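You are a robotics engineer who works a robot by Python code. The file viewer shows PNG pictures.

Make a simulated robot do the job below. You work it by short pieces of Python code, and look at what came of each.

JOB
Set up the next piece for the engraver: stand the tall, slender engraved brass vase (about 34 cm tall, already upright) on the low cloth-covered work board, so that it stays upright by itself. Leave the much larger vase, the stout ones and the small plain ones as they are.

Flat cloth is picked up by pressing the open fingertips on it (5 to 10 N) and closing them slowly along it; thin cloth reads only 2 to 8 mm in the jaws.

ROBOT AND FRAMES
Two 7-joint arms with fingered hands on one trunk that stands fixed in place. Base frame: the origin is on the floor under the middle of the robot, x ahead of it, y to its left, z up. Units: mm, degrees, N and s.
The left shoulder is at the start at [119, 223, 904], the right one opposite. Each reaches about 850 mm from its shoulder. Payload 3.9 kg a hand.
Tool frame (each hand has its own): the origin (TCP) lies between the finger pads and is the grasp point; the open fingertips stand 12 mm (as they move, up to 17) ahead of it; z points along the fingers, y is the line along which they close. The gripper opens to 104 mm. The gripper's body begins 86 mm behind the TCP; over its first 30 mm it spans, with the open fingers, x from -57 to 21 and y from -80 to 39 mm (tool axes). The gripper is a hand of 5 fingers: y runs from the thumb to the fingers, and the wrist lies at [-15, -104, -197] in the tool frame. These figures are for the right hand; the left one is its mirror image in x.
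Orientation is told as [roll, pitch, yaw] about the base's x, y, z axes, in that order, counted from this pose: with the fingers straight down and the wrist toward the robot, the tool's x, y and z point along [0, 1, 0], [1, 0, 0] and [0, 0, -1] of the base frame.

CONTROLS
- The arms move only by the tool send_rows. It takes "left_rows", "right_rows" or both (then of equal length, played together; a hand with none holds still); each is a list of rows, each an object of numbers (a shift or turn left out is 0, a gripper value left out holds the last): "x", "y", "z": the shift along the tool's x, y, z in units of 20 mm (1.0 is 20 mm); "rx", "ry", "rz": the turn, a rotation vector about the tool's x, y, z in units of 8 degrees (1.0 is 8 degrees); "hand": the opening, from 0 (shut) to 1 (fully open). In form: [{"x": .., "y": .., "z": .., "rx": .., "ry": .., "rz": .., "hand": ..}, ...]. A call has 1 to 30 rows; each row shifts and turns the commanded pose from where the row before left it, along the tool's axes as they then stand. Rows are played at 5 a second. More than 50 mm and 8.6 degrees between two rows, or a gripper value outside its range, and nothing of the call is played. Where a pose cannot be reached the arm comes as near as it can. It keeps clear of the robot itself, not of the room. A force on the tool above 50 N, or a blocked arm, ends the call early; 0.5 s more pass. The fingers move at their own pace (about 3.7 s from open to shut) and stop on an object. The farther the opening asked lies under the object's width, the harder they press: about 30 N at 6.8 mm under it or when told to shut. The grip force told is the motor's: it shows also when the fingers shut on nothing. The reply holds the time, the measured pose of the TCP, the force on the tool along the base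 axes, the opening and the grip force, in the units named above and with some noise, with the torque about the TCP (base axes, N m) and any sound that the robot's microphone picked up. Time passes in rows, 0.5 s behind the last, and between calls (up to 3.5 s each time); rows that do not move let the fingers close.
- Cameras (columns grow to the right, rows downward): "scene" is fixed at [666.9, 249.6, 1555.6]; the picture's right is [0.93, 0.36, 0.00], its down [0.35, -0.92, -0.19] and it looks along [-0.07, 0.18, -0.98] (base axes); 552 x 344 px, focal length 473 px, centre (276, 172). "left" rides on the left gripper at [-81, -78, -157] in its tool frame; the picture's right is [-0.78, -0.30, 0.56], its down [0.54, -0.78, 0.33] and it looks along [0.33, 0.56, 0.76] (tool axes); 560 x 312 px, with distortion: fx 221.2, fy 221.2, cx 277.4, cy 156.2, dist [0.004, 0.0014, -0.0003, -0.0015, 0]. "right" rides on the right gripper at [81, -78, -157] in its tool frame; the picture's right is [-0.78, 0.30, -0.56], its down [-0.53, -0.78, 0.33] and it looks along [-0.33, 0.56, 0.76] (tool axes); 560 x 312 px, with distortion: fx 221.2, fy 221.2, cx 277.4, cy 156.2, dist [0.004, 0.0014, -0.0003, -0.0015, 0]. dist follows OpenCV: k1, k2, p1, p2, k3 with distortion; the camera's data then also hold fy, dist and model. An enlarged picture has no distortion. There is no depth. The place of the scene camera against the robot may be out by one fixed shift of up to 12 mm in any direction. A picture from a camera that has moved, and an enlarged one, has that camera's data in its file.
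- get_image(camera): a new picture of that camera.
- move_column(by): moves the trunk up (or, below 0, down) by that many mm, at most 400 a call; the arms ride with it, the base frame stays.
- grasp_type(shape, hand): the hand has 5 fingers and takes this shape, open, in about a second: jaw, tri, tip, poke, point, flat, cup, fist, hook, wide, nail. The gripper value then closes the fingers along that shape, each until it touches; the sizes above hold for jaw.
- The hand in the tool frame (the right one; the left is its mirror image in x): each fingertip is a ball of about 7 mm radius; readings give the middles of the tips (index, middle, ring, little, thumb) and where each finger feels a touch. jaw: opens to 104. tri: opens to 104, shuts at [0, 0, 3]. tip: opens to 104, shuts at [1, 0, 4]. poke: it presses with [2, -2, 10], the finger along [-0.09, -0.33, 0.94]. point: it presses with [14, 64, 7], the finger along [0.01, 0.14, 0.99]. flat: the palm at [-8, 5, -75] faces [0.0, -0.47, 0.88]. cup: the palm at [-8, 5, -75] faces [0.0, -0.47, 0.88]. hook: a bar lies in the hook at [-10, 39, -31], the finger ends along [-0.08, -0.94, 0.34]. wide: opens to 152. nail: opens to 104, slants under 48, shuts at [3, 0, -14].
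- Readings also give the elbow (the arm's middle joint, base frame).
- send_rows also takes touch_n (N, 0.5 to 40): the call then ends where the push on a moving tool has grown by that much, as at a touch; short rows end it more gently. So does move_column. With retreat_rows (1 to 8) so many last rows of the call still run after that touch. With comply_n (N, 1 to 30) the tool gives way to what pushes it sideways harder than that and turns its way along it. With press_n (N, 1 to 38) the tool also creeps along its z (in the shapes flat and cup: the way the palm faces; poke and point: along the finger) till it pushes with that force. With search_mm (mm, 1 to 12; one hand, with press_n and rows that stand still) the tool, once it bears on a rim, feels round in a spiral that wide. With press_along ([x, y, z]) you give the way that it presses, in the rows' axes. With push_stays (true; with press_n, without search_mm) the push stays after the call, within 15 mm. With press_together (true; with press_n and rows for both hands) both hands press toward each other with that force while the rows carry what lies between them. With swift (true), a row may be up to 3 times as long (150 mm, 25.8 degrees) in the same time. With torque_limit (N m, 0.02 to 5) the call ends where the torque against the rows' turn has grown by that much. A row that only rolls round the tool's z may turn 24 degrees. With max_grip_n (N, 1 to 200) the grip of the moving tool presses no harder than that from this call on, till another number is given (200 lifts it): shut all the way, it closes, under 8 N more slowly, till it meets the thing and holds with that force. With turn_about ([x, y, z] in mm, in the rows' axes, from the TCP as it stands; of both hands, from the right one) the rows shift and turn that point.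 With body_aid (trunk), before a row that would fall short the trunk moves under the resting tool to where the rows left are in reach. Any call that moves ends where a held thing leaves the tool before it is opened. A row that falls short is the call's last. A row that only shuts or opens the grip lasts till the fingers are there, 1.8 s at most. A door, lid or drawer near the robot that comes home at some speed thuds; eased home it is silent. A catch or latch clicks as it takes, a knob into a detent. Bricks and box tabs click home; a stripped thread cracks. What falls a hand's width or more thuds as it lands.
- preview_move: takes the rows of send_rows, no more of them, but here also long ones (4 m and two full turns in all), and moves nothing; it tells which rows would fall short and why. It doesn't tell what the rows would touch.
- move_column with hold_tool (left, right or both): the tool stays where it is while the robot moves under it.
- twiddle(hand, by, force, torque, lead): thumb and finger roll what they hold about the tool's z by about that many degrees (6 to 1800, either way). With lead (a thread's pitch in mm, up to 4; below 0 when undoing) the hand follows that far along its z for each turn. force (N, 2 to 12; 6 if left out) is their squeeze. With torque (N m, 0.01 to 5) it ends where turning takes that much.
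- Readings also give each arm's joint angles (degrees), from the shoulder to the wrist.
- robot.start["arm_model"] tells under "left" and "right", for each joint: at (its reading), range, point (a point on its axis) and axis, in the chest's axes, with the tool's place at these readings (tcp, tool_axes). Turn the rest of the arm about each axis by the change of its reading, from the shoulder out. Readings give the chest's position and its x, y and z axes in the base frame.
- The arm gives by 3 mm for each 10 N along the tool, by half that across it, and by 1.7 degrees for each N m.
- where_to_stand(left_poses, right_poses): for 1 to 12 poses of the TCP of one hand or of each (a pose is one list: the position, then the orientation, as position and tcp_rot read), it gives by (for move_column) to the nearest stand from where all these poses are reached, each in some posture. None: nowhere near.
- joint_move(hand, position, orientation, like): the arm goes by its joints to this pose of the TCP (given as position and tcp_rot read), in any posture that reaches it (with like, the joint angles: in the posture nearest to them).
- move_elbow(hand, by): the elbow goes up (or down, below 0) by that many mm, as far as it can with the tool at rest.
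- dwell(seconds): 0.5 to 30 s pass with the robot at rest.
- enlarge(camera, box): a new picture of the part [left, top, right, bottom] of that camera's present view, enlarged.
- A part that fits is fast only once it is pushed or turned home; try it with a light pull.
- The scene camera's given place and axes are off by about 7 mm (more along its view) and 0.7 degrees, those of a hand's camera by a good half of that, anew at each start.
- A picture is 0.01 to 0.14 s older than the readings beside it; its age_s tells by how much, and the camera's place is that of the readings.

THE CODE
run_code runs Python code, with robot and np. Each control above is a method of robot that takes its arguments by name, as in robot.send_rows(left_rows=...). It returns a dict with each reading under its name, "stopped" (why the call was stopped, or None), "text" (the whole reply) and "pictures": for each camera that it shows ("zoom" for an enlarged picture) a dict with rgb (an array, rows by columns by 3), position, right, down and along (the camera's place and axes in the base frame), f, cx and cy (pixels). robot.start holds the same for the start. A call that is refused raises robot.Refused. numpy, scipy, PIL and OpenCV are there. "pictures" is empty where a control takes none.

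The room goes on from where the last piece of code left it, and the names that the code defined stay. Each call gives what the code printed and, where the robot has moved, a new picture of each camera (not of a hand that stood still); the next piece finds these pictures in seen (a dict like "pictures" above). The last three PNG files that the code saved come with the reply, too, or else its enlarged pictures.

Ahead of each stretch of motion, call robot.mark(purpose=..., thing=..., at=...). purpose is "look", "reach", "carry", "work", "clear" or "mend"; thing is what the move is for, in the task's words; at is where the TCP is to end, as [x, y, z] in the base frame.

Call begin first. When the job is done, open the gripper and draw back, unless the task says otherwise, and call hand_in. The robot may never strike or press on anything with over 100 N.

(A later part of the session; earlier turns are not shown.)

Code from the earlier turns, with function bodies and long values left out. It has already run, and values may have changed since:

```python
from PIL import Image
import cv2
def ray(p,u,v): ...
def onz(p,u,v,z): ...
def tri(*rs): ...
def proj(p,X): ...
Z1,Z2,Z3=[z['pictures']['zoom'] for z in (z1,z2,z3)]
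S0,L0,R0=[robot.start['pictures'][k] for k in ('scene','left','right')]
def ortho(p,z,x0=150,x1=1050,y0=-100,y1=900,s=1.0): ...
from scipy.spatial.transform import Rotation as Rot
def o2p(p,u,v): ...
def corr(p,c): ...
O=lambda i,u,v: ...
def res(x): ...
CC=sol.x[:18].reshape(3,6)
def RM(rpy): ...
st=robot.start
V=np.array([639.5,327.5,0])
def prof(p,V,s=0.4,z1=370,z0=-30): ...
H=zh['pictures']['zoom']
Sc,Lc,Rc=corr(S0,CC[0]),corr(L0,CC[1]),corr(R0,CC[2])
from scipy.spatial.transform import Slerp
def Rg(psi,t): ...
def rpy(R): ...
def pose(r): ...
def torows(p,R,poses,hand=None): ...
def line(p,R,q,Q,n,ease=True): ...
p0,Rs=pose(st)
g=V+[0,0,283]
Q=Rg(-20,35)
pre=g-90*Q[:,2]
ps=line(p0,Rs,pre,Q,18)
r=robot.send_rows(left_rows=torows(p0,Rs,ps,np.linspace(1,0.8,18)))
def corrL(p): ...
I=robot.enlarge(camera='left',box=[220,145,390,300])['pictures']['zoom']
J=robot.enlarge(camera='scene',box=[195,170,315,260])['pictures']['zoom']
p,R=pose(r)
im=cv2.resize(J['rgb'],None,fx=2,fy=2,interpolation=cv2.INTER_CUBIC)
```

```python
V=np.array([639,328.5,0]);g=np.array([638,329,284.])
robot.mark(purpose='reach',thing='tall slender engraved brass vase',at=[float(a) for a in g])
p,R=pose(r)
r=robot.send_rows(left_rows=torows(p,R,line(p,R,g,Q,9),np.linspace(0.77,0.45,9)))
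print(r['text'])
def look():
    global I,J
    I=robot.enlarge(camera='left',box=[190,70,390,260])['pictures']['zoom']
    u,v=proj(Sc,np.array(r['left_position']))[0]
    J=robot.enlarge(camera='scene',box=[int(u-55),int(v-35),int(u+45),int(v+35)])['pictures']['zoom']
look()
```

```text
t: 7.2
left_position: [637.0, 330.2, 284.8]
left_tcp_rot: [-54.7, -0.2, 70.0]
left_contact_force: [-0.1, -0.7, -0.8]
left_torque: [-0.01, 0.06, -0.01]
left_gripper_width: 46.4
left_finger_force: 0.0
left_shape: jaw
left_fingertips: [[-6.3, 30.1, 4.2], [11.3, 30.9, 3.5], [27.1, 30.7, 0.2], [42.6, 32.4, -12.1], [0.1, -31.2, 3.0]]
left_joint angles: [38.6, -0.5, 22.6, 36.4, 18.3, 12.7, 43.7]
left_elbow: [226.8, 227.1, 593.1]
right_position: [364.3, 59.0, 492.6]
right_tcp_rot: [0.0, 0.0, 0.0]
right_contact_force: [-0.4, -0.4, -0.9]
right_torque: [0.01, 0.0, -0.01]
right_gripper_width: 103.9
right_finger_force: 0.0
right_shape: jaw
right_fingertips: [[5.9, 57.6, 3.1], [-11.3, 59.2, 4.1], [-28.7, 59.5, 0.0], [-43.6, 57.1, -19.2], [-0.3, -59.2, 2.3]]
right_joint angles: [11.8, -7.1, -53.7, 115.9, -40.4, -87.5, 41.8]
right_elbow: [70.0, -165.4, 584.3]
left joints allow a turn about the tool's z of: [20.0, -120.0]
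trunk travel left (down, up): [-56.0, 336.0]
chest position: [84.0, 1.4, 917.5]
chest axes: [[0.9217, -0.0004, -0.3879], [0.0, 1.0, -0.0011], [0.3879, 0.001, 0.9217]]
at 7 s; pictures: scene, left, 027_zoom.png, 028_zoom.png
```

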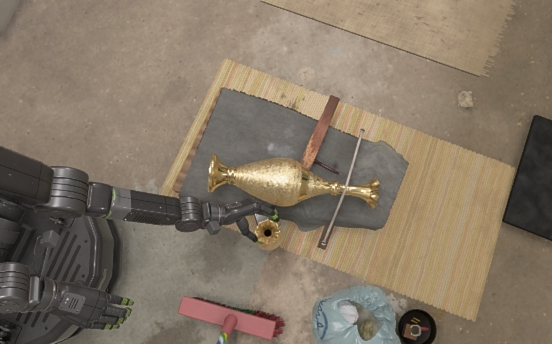

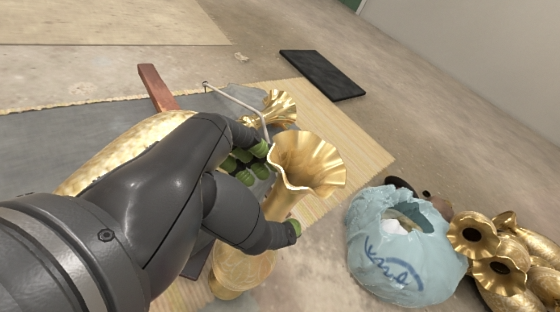

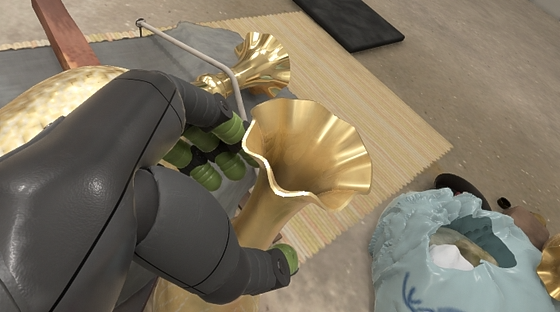

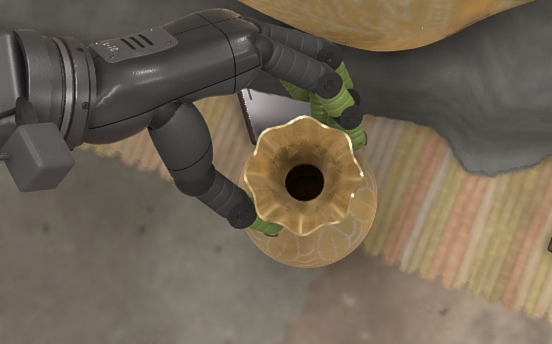

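```python
I0,J0,r0=I,J,r
robot.mark(purpose='reach',thing='tall slender engraved brass vase',at=[float(a) for a in g])
r=robot.send_rows(left_rows=[{'hand':h} for h in (0.39,0.33,0.28,0.24,0.2,0.17,0.14,0.12,0.12)],max_grip_n=30)
print(r['text']);look()
```

```text
t: 9.4
left_position: [636.9, 330.7, 285.2]
left_tcp_rot: [-54.7, -0.3, 70.0]
left_contact_force: [-1.0, -1.0, 1.6]
left_mean force: [-0.19, -0.18, 0.47]
left_torque: [0.03, 0.01, 0.03]
left_gripper_width: 23.4
left_finger_force: 29.7
left_shape: jaw
left_fingertips: [[-5.1, 20.3, 3.9], [12.1, 19.7, 3.3], [29.0, 14.8, 0.2], [42.1, 16.3, -11.9], [0.1, -15.1, 1.1]]
left_touch: [[-4.6, 15.7, 2.5], [10.7, 15.9, 3.4], -, -, [-0.2, -9.7, 0.9]]
left_joint angles: [38.6, -0.5, 22.7, 36.5, 18.3, 12.7, 43.6]
left_elbow: [226.8, 227.1, 593.1]
right_position: [364.3, 59.0, 492.6]
right_tcp_rot: [0.0, 0.0, 0.0]
right_contact_force: [0.2, 0.5, -0.1]
right_mean force: [0.07, 0.2, 0.07]
right_torque: [0.02, -0.05, -0.02]
right_gripper_width: 103.9
right_finger_force: 0.1
right_shape: jaw
right_fingertips: [[5.9, 57.6, 3.1], [-11.3, 59.2, 4.1], [-28.7, 59.5, 0.0], [-43.6, 57.1, -19.2], [-0.3, -59.2, 2.3]]
right_joint angles: [11.8, -7.1, -53.7, 115.9, -40.4, -87.4, 41.8]
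right_elbow: [70.0, -165.4, 584.3]
left joints allow a turn about the tool's z of: [20.0, -120.0]
trunk travel left (down, up): [-56.0, 336.0]
chest position: [83.9, 1.3, 917.6]
chest axes: [[0.9217, -0.0004, -0.3878], [0.0, 1.0, -0.001], [0.3878, 0.0009, 0.9217]]
at 9 s; pictures: scene, left, 031_zoom.png, 032_zoom.png
```

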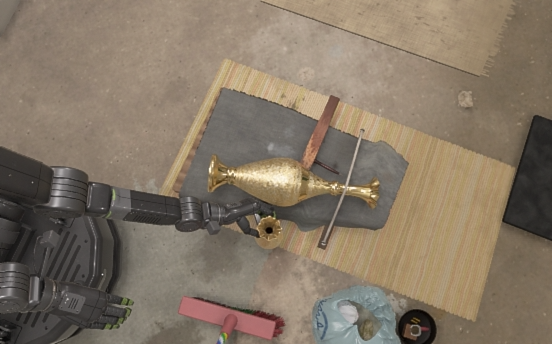

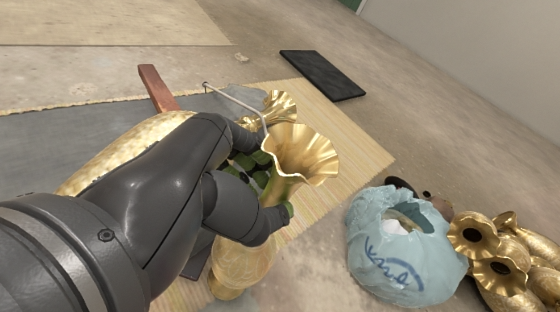

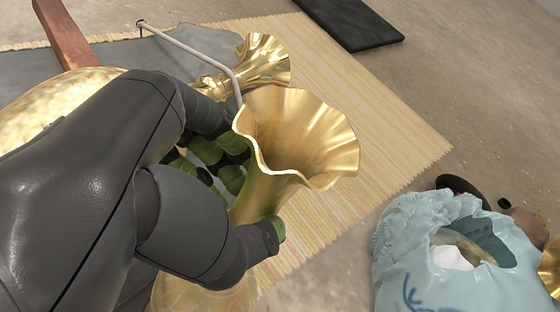

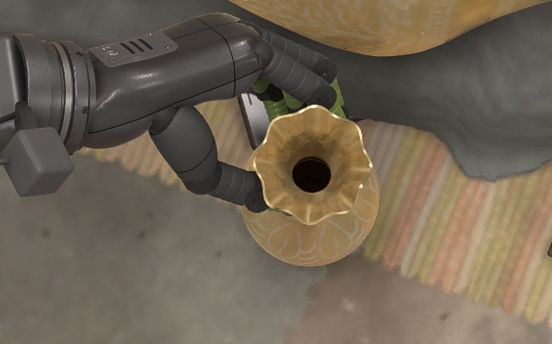

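```python
Z1c=corr(Z1,CC[0])
print('big mouth',tri(ray(corrL(I),266,62),ray(Z1c,403,199)))
print('big knob',tri(ray(corrL(I),210,85),ray(Z1c,342,191)))
print('strip end',tri(ray(corrL(seen['left']),145,64),ray(Z1c,343,55)))
# belly: ray grazing its top against the scene ray through its centre
o,d=ray(corrL(I),95,66)
for z in range(120,220,20):
    c=onz(Z1c,270,182,z);print(z,c.round(),np.linalg.norm(np.cross(c-o,d)).round(),np.linalg.norm(onz(Z1c,270,146,z)-onz(Z1c,268,219,z))/2)
```

```text
big mouth (array([892.7, 565. , 141.5]), [0.1, 0.1])
big knob (array([770.3, 533.1, 156.8]), [1.7, 1.7])
strip end (array([674.6, 817.1, 116.1]), [0.2, 0.2])
120 [630. 502. 120.] 95.0 76.06357921842634
140 [631. 499. 140.] 81.0 74.99879951433564
160 [631. 495. 160.] 69.0 73.93401981024493
180 [632. 492. 180.] 56.0 72.86924010615431
200 [632. 488. 200.] 44.0 71.80446040206365
at 9 s; pictures: none, as the robot has not moved
```

```python
T=np.array([455,630,368.])
robot.mark(purpose='carry',thing='tall slender engraved brass vase',at=[float(a) for a in T])
p,R=pose(r)
n=18;s=(1-np.cos(np.pi*np.arange(1,n+1)/n))/2
ps=[(p+np.array([-30*a**3,10*a**3,280*a]),R) for a in s]
r=robot.send_rows(left_rows=torows(p,R,ps))
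print(r['text'])
def look():
    global I,J
    I=robot.enlarge(camera='left',box=[160,100,400,312])['pictures']['zoom']
    u,v=proj(Sc,np.array(r['left_position']))[0]
    J=robot.enlarge(camera='scene',box=[int(u-65),max(0,int(v-35)),int(u+65),int(v+60)])['pictures']['zoom']
look()
```

```text
t: 14.9
left_position: [606.6, 342.6, 565.7]
left_tcp_rot: [-54.6, -0.2, 70.1]
left_contact_force: [0.3, -1.2, -3.2]
left_torque: [0.0, 0.01, -0.01]
left_gripper_width: 20.4
left_finger_force: 30.0
left_shape: jaw
left_fingertips: [[-4.0, 19.5, 4.4], [12.5, 19.2, 4.6], [29.0, 14.8, 0.2], [42.1, 16.3, -11.9], [2.2, -15.7, 2.2]]
left_touch: [[-2.4, 15.0, 3.1], [10.7, 15.0, 4.1], -, -, [1.7, -10.3, 1.8]]
left_joint angles: [18.9, 18.7, 0.7, 113.1, -13.5, -53.9, 102.6]
left_elbow: [117.3, 330.0, 589.9]
right_position: [364.3, 58.9, 492.3]
right_tcp_rot: [0.0, 0.0, 0.0]
right_contact_force: [0.3, 0.6, 0.2]
right_torque: [0.01, -0.03, -0.01]
right_gripper_width: 103.9
right_finger_force: 0.0
right_shape: jaw
right_fingertips: [[5.9, 57.6, 3.1], [-11.3, 59.2, 4.1], [-28.7, 59.5, 0.0], [-43.6, 57.1, -19.2], [-0.3, -59.2, 2.3]]
right_joint angles: [11.8, -7.0, -53.7, 116.0, -40.4, -87.5, 41.7]
right_elbow: [70.0, -165.4, 584.3]
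left joints allow a turn about the tool's z of: [330.0, -100.0]
trunk travel left (down, up): [-56.0, 336.0]
chest position: [83.8, 0.6, 916.8]
chest axes: [[0.9214, -0.0007, -0.3886], [0.0, 1.0, -0.0017], [0.3886, 0.0016, 0.9214]]
at 15 s; pictures: scene, left, 035_zoom.png, 036_zoom.png
```

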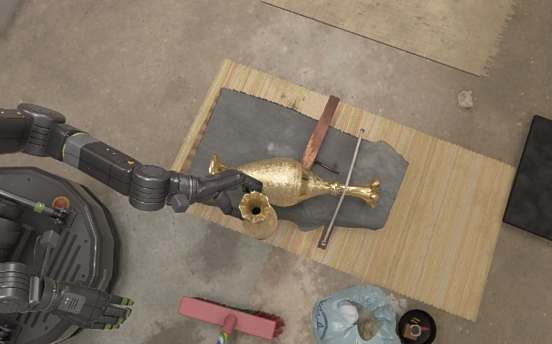

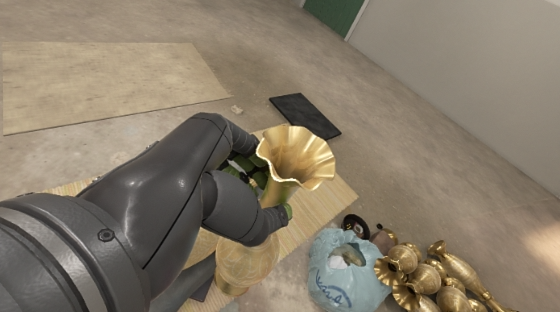

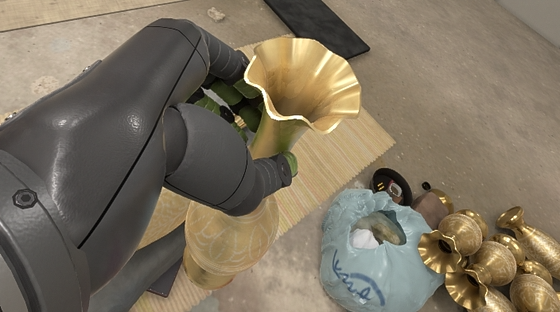

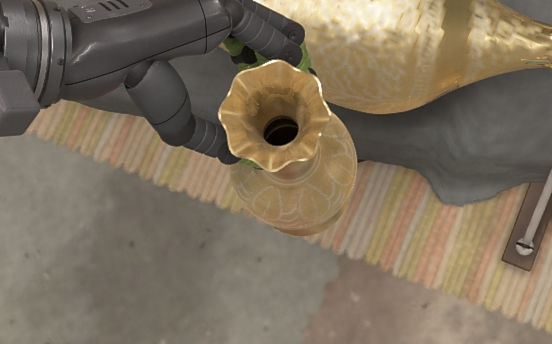

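```python
Jc=corr(J,CC[0])
a=onz(Jc,275,115,617);b=onz(Jc,293,170,412);print(a,b,np.degrees((a-b)[:2]/205))
print(tri(ray(Jc,275,115),ray(corrL(I),303,84)),tri(ray(Jc,293,170),ray(corrL(I),232,222)))
ax=(a-b)/np.linalg.norm(a-b)
p,R=pose(r)
fix=Rot.from_rotvec(np.cross(ax,[0,0,1])).as_matrix()
from scipy.interpolate import BSpline
def curve(ctrl,R,Q,n):
    ctrl=np.array(ctrl,float);k=min(3,len(ctrl)-1)
    kn=np.r_[[0]*k,np.linspace(0,1,len(ctrl)-k+1),[1]*k]
    P=BSpline(kn,ctrl,k)(np.linspace(0,1,400));L=np.r_[0,np.cumsum(np.linalg.norm(np.diff(P,axis=0),axis=1))]
    s=(1-np.cos(np.pi*np.arange(1,n+1)/n))/2;sl=Slerp([0,1],Rot.from_matrix([R,Q]))
    return [(np.array([np.interp(a*L[-1],L,P[:,i]) for i in range(3)]),sl(min(a,1)).as_matrix()) for a in s]
Q2=Rot.from_euler('z',38,degrees=True).as_matrix()@fix@R
T=np.array([465,625,368.])
ps=curve([p,p+[-40,90,10],[T[0]+5,T[1]-10,580],[T[0],T[1],545],[T[0],T[1],400]],R,Q2,26)
for q,_ in ps:print(q.round())
print(robot.preview_move(left_rows=torows(p,R,ps))['text'])
```

```text
[606.31831646 344.98048353 617.        ] [616.08532218 336.13933331 412.        ] [-2.72979613  2.47102729]
(array([605.8, 346.4, 616.8]), [1.5, 1.5]) (array([615.4, 339.7, 412.6]), [3.7, 3.7])
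[606. 344. 566.]
[604. 349. 566.]
[601. 356. 567.]
[596. 366. 568.]
[590. 379. 569.]
[583. 395. 571.]
[574. 412. 572.]
[565. 432. 573.]
[554. 453. 574.]
[543. 476. 575.]
[531. 499. 575.]
[518. 524. 574.]
[506. 548. 573.]
[493. 572. 570.]
[480. 596. 564.]
[471. 613. 546.]
[468. 620. 522.]
[466. 623. 499.]
[466. 624. 477.]
[465. 625. 458.]
[465. 625. 441.]
[465. 625. 426.]
[465. 625. 415.]
[465. 625. 407.]
[465. 625. 402.]
[465. 625. 400.]
every row is in reach
left fingertips at the last pose, as now bent (base frame): [[463.0, 642.0, 399.0], [454.0, 640.0, 388.0], [443.0, 632.0, 377.0], [425.0, 627.0, 374.0], [470.0, 608.0, 396.0]]
at 15 s; pictures: scene
```

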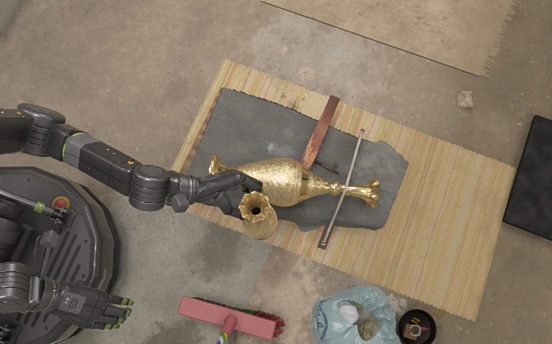

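```python
robot.mark(purpose='carry',thing='tall slender engraved brass vase',at=[float(a) for a in T])
r=robot.send_rows(left_rows=torows(p,R,ps))
print(r['text']);look()
```

```text
t: 20.6
left_position: [464.6, 622.1, 399.9]
left_tcp_rot: [-51.1, -1.2, 108.2]
left_contact_force: [0.9, 0.5, -3.3]
left_torque: [-0.05, 0.02, 0.0]
left_gripper_width: 20.4
left_finger_force: 29.8
left_shape: jaw
left_fingertips: [[-8.6, 19.1, 3.9], [13.2, 18.5, 3.1], [29.0, 14.8, 0.2], [42.1, 16.3, -11.9], [0.9, -14.7, 2.0]]
left_touch: [[-7.9, 14.9, 3.0], [10.9, 15.0, 4.6], -, -, [0.0, -10.4, 2.2]]
left_joint angles: [15.9, 12.9, 30.6, 78.2, -37.6, -33.5, 126.2]
left_elbow: [97.8, 308.9, 583.3]
right_position: [364.3, 59.0, 492.5]
right_tcp_rot: [0.0, 0.0, 0.0]
right_contact_force: [-0.7, -0.2, -0.4]
right_torque: [-0.01, 0.03, 0.0]
right_gripper_width: 103.9
right_finger_force: 0.0
right_shape: jaw
right_fingertips: [[5.9, 57.6, 3.1], [-11.3, 59.2, 4.1], [-28.7, 59.5, 0.0], [-43.6, 57.1, -19.2], [-0.3, -59.2, 2.3]]
right_joint angles: [11.8, -7.0, -53.6, 116.1, -40.3, -87.4, 41.7]
right_elbow: [70.0, -165.4, 584.3]
left joints allow a turn about the tool's z of: [20.0, -200.0]
trunk travel left (down, up): [-56.0, 336.0]
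chest position: [83.4, 1.1, 916.9]
chest axes: [[0.9216, -0.0009, -0.3881], [0.0, 1.0, -0.0023], [0.3881, 0.0022, 0.9216]]
at 21 s; pictures: scene, left, 041_zoom.png, 042_zoom.png
```

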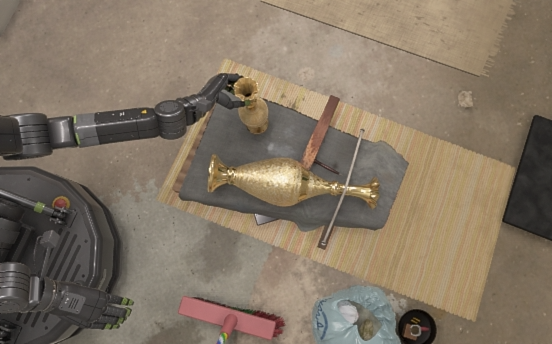

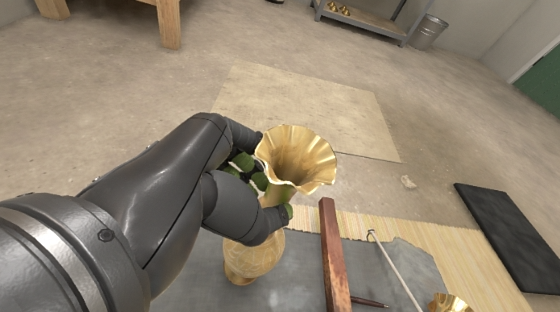

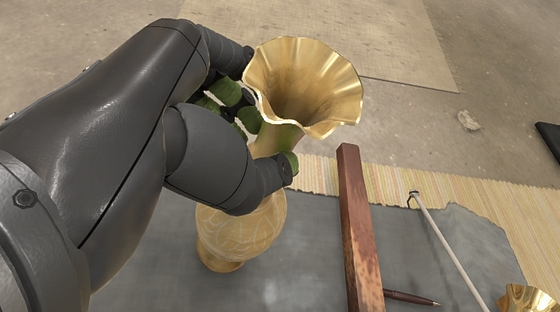

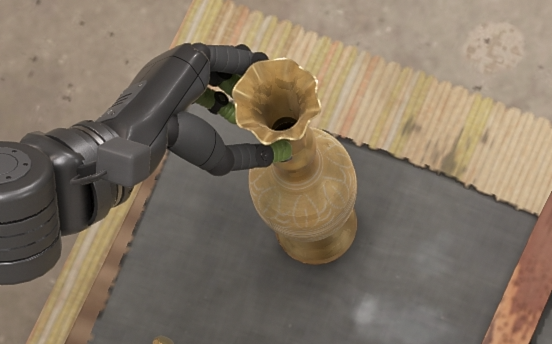

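```python
Jc=corr(J,CC[0]);Ic=corrL(I)
a=tri(ray(Jc,277,100),ray(Ic,303,85));b=tri(ray(Jc,303,183),ray(Ic,241,215));c=tri(ray(Jc,317,225),ray(Ic,222,250))
print(a,b,c)
print(onz(Jc,277,100,450),onz(Jc,303,183,245),onz(Jc,317,225,118))
print('spot',tri(ray(Jc,366,308),ray(Ic,269,293),ray(Lc,*o2p(L0,453,243))))
Image.fromarray(prof(Ic,np.array([464,625,113.]))).save('prof.png')
```

```text
(array([464.3, 625.9, 447.6]), [1.3, 1.3]) (array([470.2, 640.5, 230.9]), [0.5, 0.5]) (array([471.7, 651.7,  72.5]), [4.2, 4.2])
[465.70957567 624.05621251 450.        ] [472.26918179 636.82464654 245.        ] [478.16505751 643.56883554 118.        ]
spot (array([539.9, 598.2,  83. ]), [2.1, 4.3, 2.5])
at 21 s; pictures: prof.png
```

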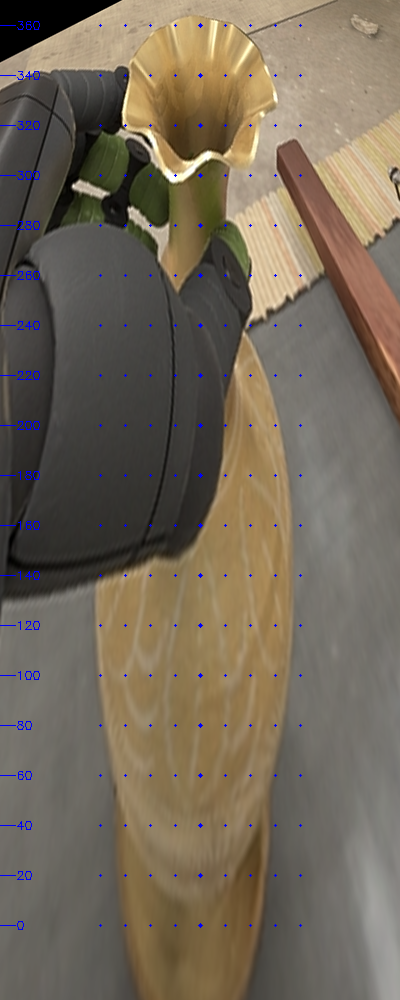

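```python
look();Jc=corr(J,CC[0]);Ic=corrL(I)
def over(pc,top,ax,name,sc=2):
    im=cv2.resize(pc['rgb'],None,fx=sc,fy=sc,interpolation=cv2.INTER_CUBIC)
    ax=np.array(ax,float);ax/=np.linalg.norm(ax);e1=np.cross([0,1,0],ax);e1/=np.linalg.norm(e1);e2=np.cross(ax,e1)
    th=np.linspace(0,2*np.pi,60)
    for h,rad in((335,30),(232,18.5),(135,42),(3,35)):
        P=top-(335-h)*ax+rad*(np.outer(np.cos(th),e1)+np.outer(np.sin(th),e2))
        for u,v in proj(pc,P):cv2.circle(im,(int(sc*u),int(sc*v)),1,(255,0,0),-1)
    Image.fromarray(im).save(name)
top=np.array([464.8,625.5,448]);ax=np.array([-10,-19,332.])
over(Jc,top,ax,'j.png');over(Ic,top,ax,'i.png')
```

```text
at 21 s; pictures: j.png, i.png
```

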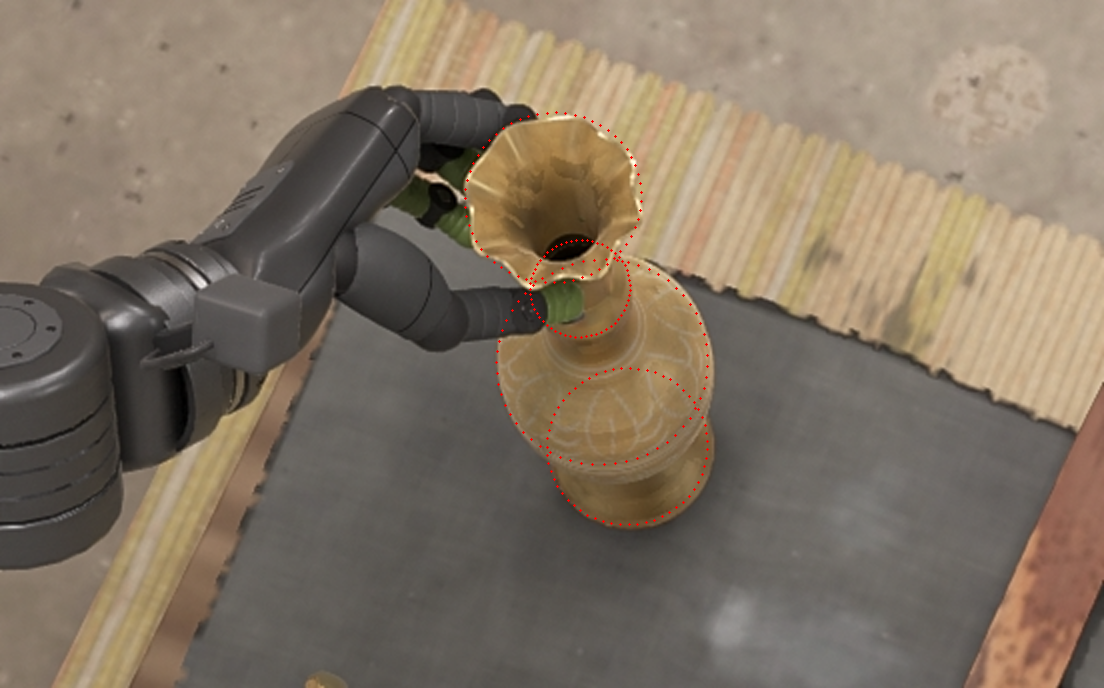

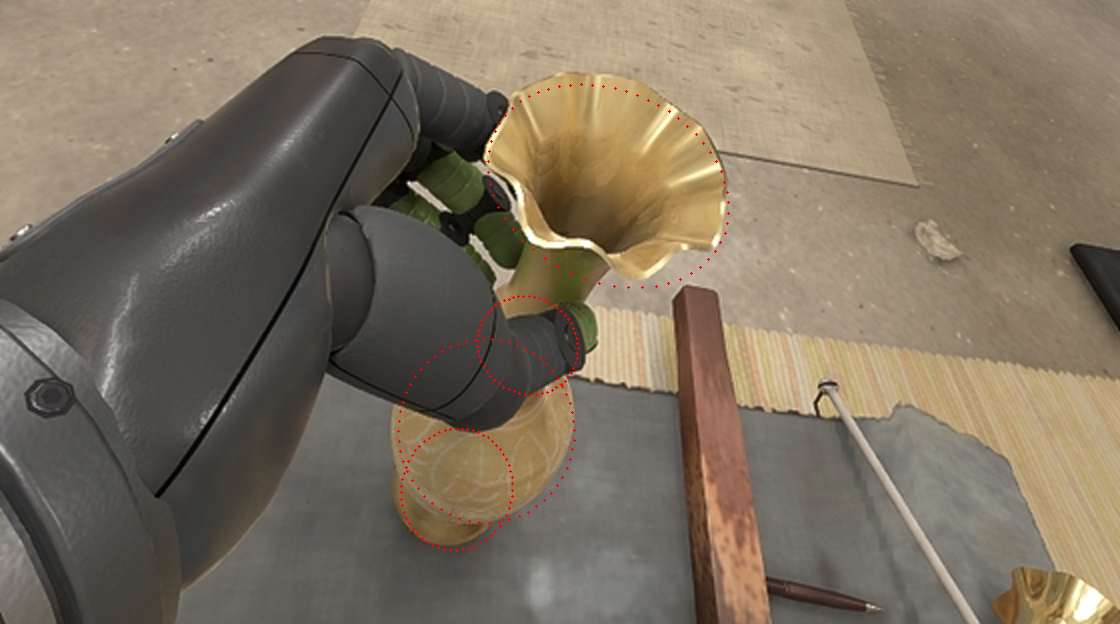

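```python
p,R=pose(r);ax=ax/np.linalg.norm(ax)
Q3=Rot.from_rotvec(np.cross(ax,[0,0,1])).as_matrix()@R
q=np.array([466,625,379.])
ps=line(p,R,q,Q3,6,False)+line(q,Q3,q-[0,0,24],Q3,16,False)
robot.mark(purpose='carry',thing='tall slender engraved brass vase',at=[466,625,366])
r=robot.send_rows(left_rows=torows(p,R,ps),touch_n=4)
print(r['text']);look()
```

```text
t: 24.2
left_position: [466.1, 626.8, 369.1]
left_tcp_rot: [-48.8, 0.7, 108.2]
left_contact_force: [0.2, 0.3, -0.5]
left_torque: [0.18, 0.09, -0.04]
left_gripper_width: 22.0
left_finger_force: 29.7
left_shape: jaw
left_fingertips: [[-1.2, 18.8, 2.5], [11.0, 17.5, 2.1], [29.0, 14.8, 0.2], [42.1, 16.3, -11.9], [-1.7, -16.2, 2.2]]
left_touch: [[-1.3, 15.0, 3.0], [9.2, 14.4, 3.6], -, -, [-2.5, -12.7, 2.2]]
left_joint angles: [18.6, 13.8, 30.7, 71.2, -36.9, -31.1, 125.9]
left_elbow: [115.0, 312.4, 586.4]
right_position: [364.3, 59.1, 492.4]
right_tcp_rot: [0.0, 0.0, 0.0]
right_contact_force: [0.2, -0.5, -0.4]
right_torque: [0.02, 0.01, -0.01]
right_gripper_width: 103.9
right_finger_force: 0.0
right_shape: jaw
right_fingertips: [[5.9, 57.6, 3.1], [-11.3, 59.2, 4.1], [-28.7, 59.5, 0.0], [-43.6, 57.1, -19.2], [-0.3, -59.2, 2.3]]
right_joint angles: [11.8, -7.0, -53.6, 116.0, -40.3, -87.4, 41.7]
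right_elbow: [70.0, -165.4, 584.3]
left joints allow a turn about the tool's z of: [20.0, -170.0]
trunk travel left (down, up): [-55.0, 336.0]
chest position: [83.6, 1.5, 918.7]
chest axes: [[0.9217, -0.0007, -0.3879], [-0.0001, 1.0, -0.002], [0.3879, 0.0018, 0.9217]]
stopped in row 15 (left hand): the force on the tool changed by as much as was asked; the commanded pose now lies on the row's line, as far along as the tool got
at 24 s; pictures: scene, left, 047_zoom.png, 048_zoom.png
```

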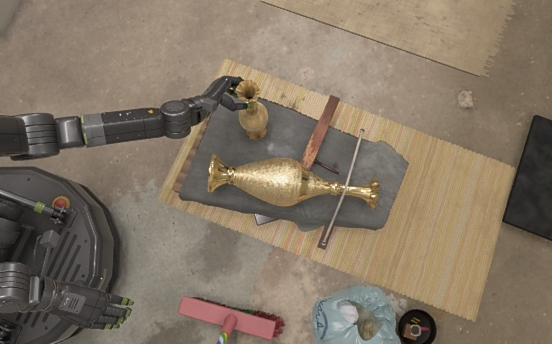

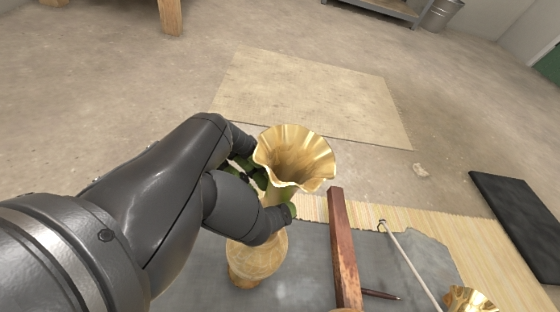

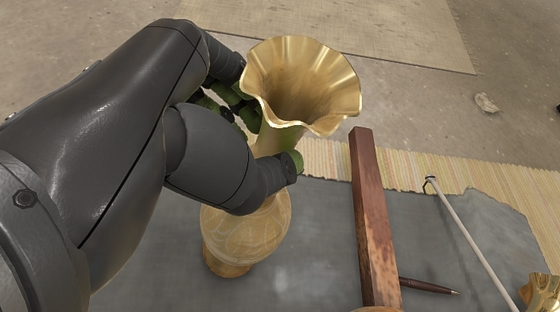

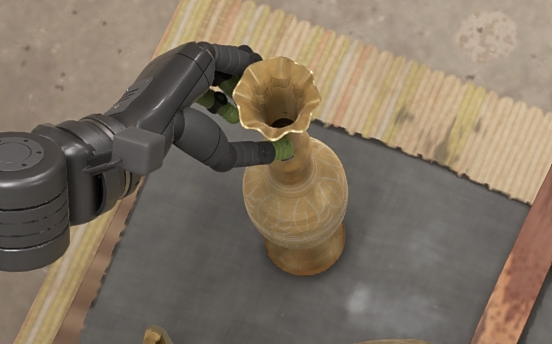

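```python
Jc=corr(J,CC[0]);Ic=corrL(I)
top=onz(Jc,277,97,420);ft=onz(Jc,304,236,87);print(top,onz(Jc,296,188,220),ft,np.degrees((top-ft)[:2]/333))
over(Jc,top,top-ft,'j.png');over(Ic,top,top-ft,'i.png')
```

```text
[466.80855309 630.80827007 420.        ] [473.55629141 631.89202141 220.        ] [476.64640932 631.54570326  87.        ] [-1.69269562 -0.12688231]
at 24 s; pictures: j.png, i.png
```

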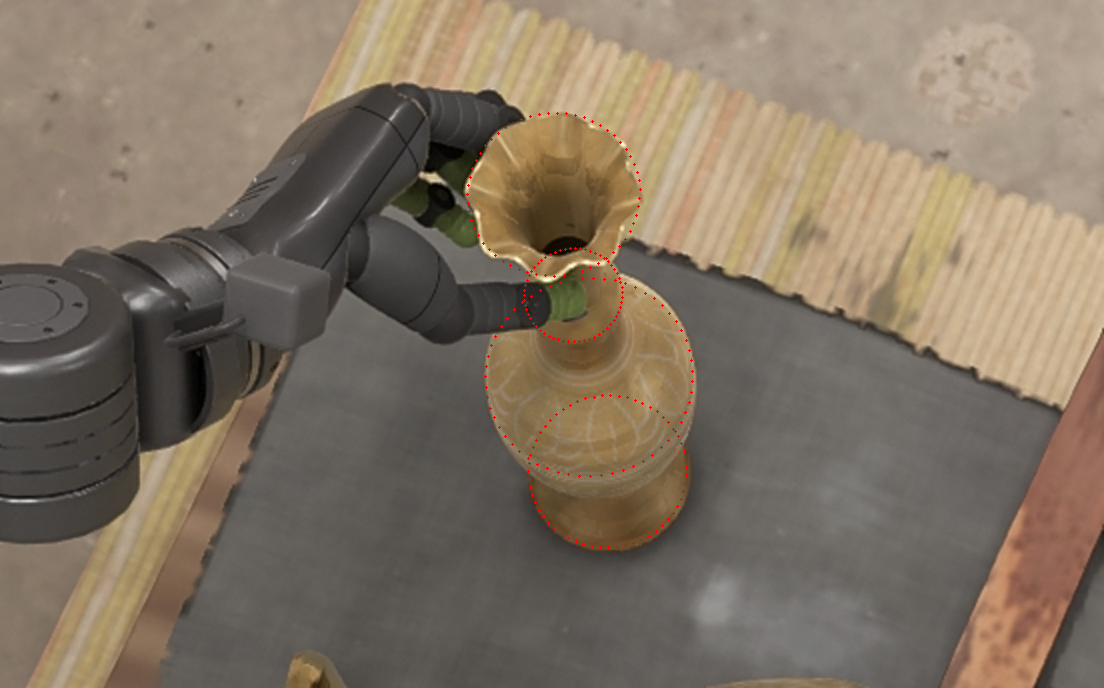

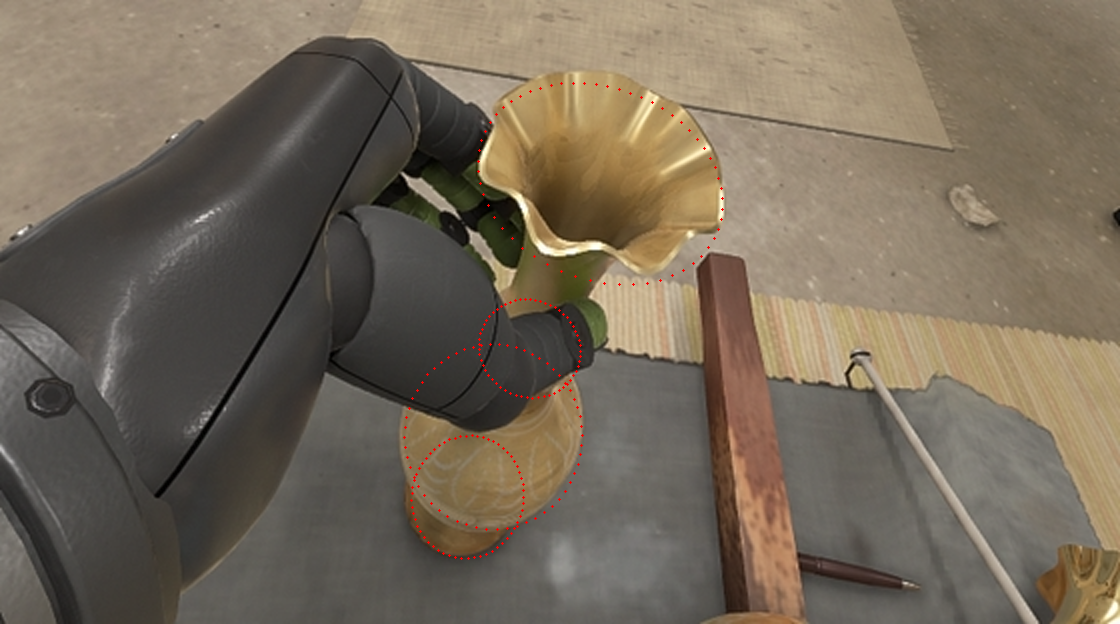

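```python
p,R=pose(r);q=p+[6,0.5,-0.7]
robot.mark(purpose='clear',thing='tall slender engraved brass vase',at=[float(a) for a in q])
hs=[0.12,0.12,0.16,0.20,0.24,0.28,0.32,0.37,0.43,0.49,0.55,0.61,0.67]
ps=line(p,R,q,R,3,False)+[(q,R)]*10
r=robot.send_rows(left_rows=torows(p,R,ps,hs))
print(r['text']);look()
```

```text
t: 28.1
left_position: [472.9, 625.6, 367.1]
left_tcp_rot: [-48.8, 1.3, 108.2]
left_contact_force: [0.2, 0.0, 0.2]
left_mean force: [-0.04, 0.12, 0.13]
left_torque: [-0.03, 0.02, 0.01]
left_gripper_width: 68.3
left_finger_force: 0.0
left_shape: jaw
left_fingertips: [[-5.9, 41.1, 3.8], [11.4, 41.0, 4.2], [28.2, 42.5, -0.3], [43.2, 43.2, -13.0], [-0.5, -42.9, 3.2]]
left_joint angles: [19.8, 14.0, 30.5, 69.9, -36.7, -31.1, 125.8]
left_elbow: [121.0, 312.1, 587.2]
right_position: [364.3, 59.0, 492.6]
right_tcp_rot: [0.0, 0.0, 0.0]
right_contact_force: [-0.4, -0.1, 1.3]
right_mean force: [-0.03, 0.09, 0.04]
right_torque: [0.01, 0.0, 0.0]
right_gripper_width: 103.9
right_finger_force: 0.1
right_shape: jaw
right_fingertips: [[5.9, 57.6, 3.1], [-11.3, 59.2, 4.1], [-28.7, 59.5, 0.0], [-43.6, 57.1, -19.2], [-0.3, -59.2, 2.3]]
right_joint angles: [11.8, -7.0, -53.6, 116.0, -40.3, -87.4, 41.7]
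right_elbow: [70.0, -165.4, 584.3]
left joints allow a turn about the tool's z of: [20.0, -170.0]
trunk travel left (down, up): [-55.0, 336.0]
chest position: [83.5, 1.5, 918.8]
chest axes: [[0.9217, -0.0007, -0.3878], [0.0, 1.0, -0.0019], [0.3878, 0.0018, 0.9217]]
at 28 s; pictures: scene, left, 051_zoom.png, 052_zoom.png
```

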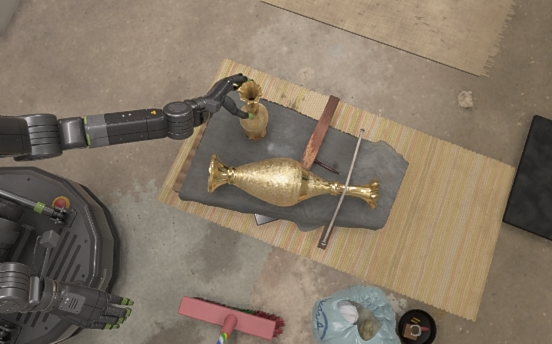

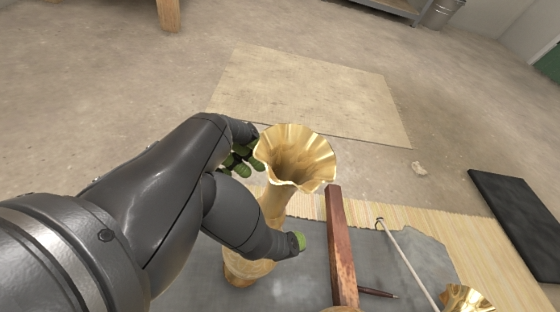

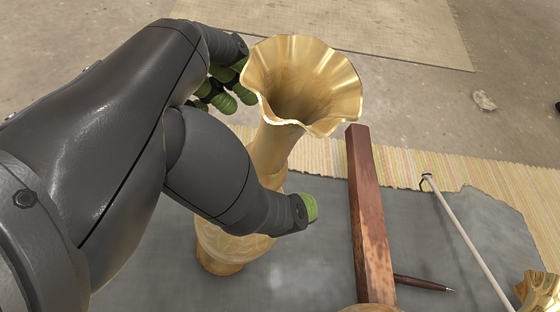

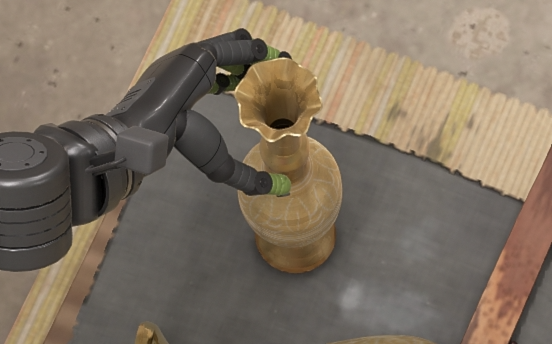

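```python
p,R=pose(r);f=R[:,2].copy();f[2]=0;f/=np.linalg.norm(f)
end=p-175*f+[0,-15,100]
ps=curve([p,p-60*f+[0,0,12],p-120*f+[0,0,45],end],R,R,14)
rows=torows(p,R,ps,np.minimum(1,0.67+0.055*np.arange(1,15)))
pv=robot.preview_move(left_rows=rows)['text'];print(pv)
if pv.startswith('every row'):
    robot.mark(purpose='clear',thing='tall slender engraved brass vase',at=[float(a) for a in end])
    r=robot.send_rows(left_rows=rows);print(r['text'])
    Z9=robot.enlarge(camera='scene',box=[150,60,430,290])['pictures']['zoom']
    Image.fromarray(np.vstack([np.hstack([Z1['rgb'],Z9['rgb']]),np.hstack([cv2.absdiff(Z1['rgb'],Z9['rgb'])*2,robot.enlarge(camera='scene',box=[195,70,315,150])['pictures']['zoom']['rgb']])])).save('cmp.png')
    I=robot.enlarge(camera='left',box=[200,120,420,312])['pictures']['zoom']
    Image.fromarray(prof(corrL(I),np.array([475,631,84.]))).save('prof.png')
```

```text
every row is in reach
left fingertips at the last pose, as now bent (base frame): [[299.0, 600.0, 469.0], [288.0, 597.0, 456.0], [275.0, 593.0, 446.0], [255.0, 589.0, 443.0], [321.0, 519.0, 467.0]]
t: 31.2
left_position: [303.1, 558.0, 469.4]
left_tcp_rot: [-48.8, 1.3, 108.2]
left_contact_force: [0.4, -0.3, 0.7]
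left_torque: [-0.03, -0.01, 0.05]
left_gripper_width: 98.2
left_finger_force: 0.1
left_shape: jaw
left_fingertips: [[-6.3, 56.0, 3.7], [11.4, 59.0, 4.0], [28.3, 59.8, 0.8], [42.1, 53.6, -16.7], [0.0, -59.3, 2.5]]
left_joint angles: [-20.7, 12.0, 29.2, 115.5, -25.1, -45.3, 132.9]
left_elbow: [-85.2, 299.1, 661.3]
right_position: [363.8, 59.0, 493.1]
right_tcp_rot: [0.0, -0.1, 0.0]
right_contact_force: [0.3, 0.6, -0.1]
right_torque: [0.0, 0.02, 0.01]
right_gripper_width: 103.9
right_finger_force: 0.0
right_shape: jaw
right_fingertips: [[5.9, 57.6, 3.1], [-11.3, 59.2, 4.1], [-28.7, 59.5, 0.0], [-43.6, 57.1, -19.2], [-0.3, -59.2, 2.3]]
right_joint angles: [11.9, -7.1, -53.6, 116.0, -40.3, -87.5, 41.7]
right_elbow: [69.1, -168.0, 583.8]
left joints allow a turn about the tool's z of: [40.0, -130.0]
trunk travel left (down, up): [-55.0, 336.0]
chest position: [81.6, 2.3, 917.9]
chest axes: [[0.922, -0.0007, -0.3873], [0.0, 1.0, -0.0017], [0.3873, 0.0015, 0.922]]
at 31 s; pictures: scene, left, cmp.png, prof.png
```

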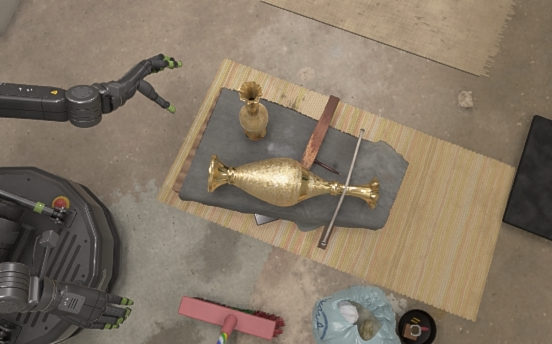

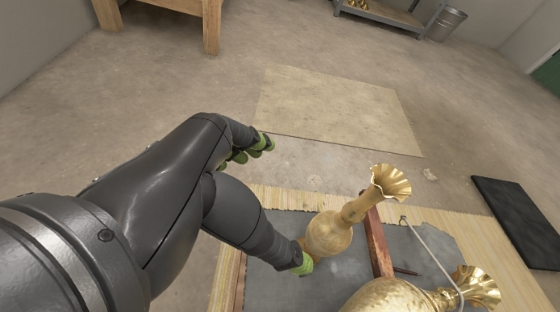

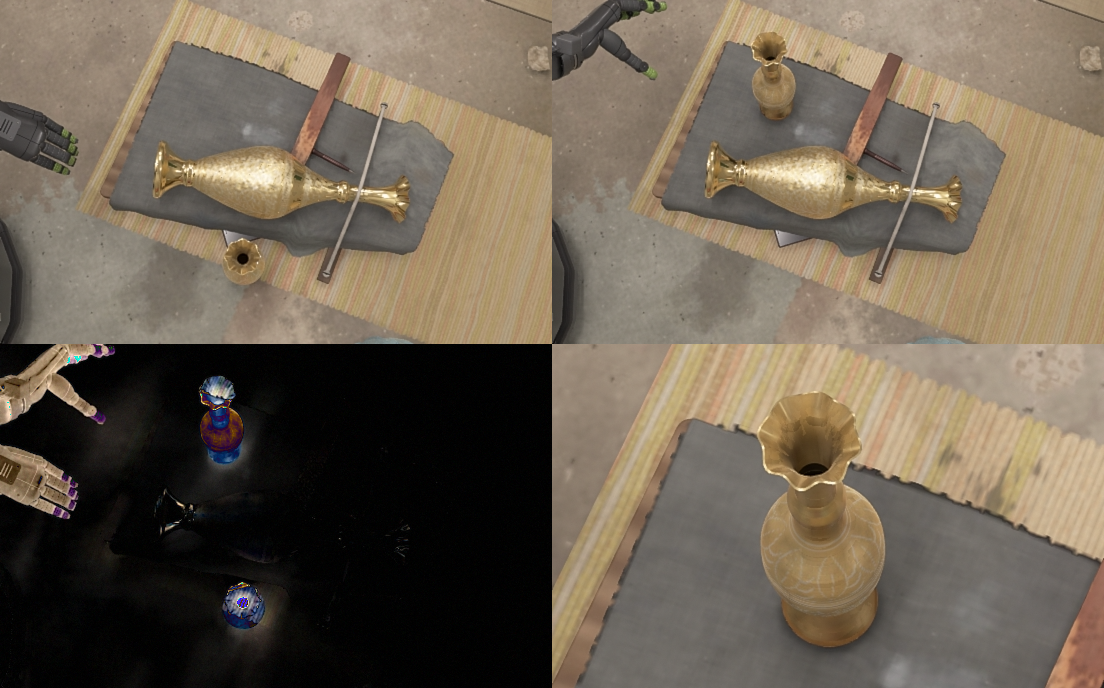

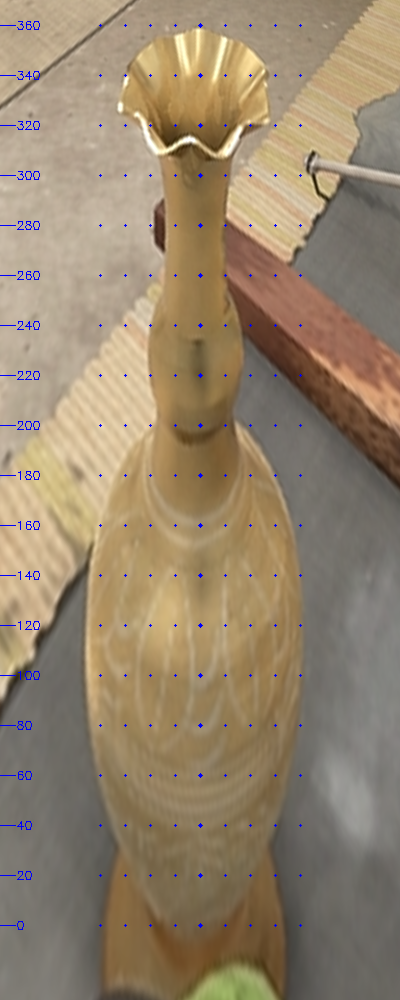

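Request:
hand_in()

```text
Handed in.
```

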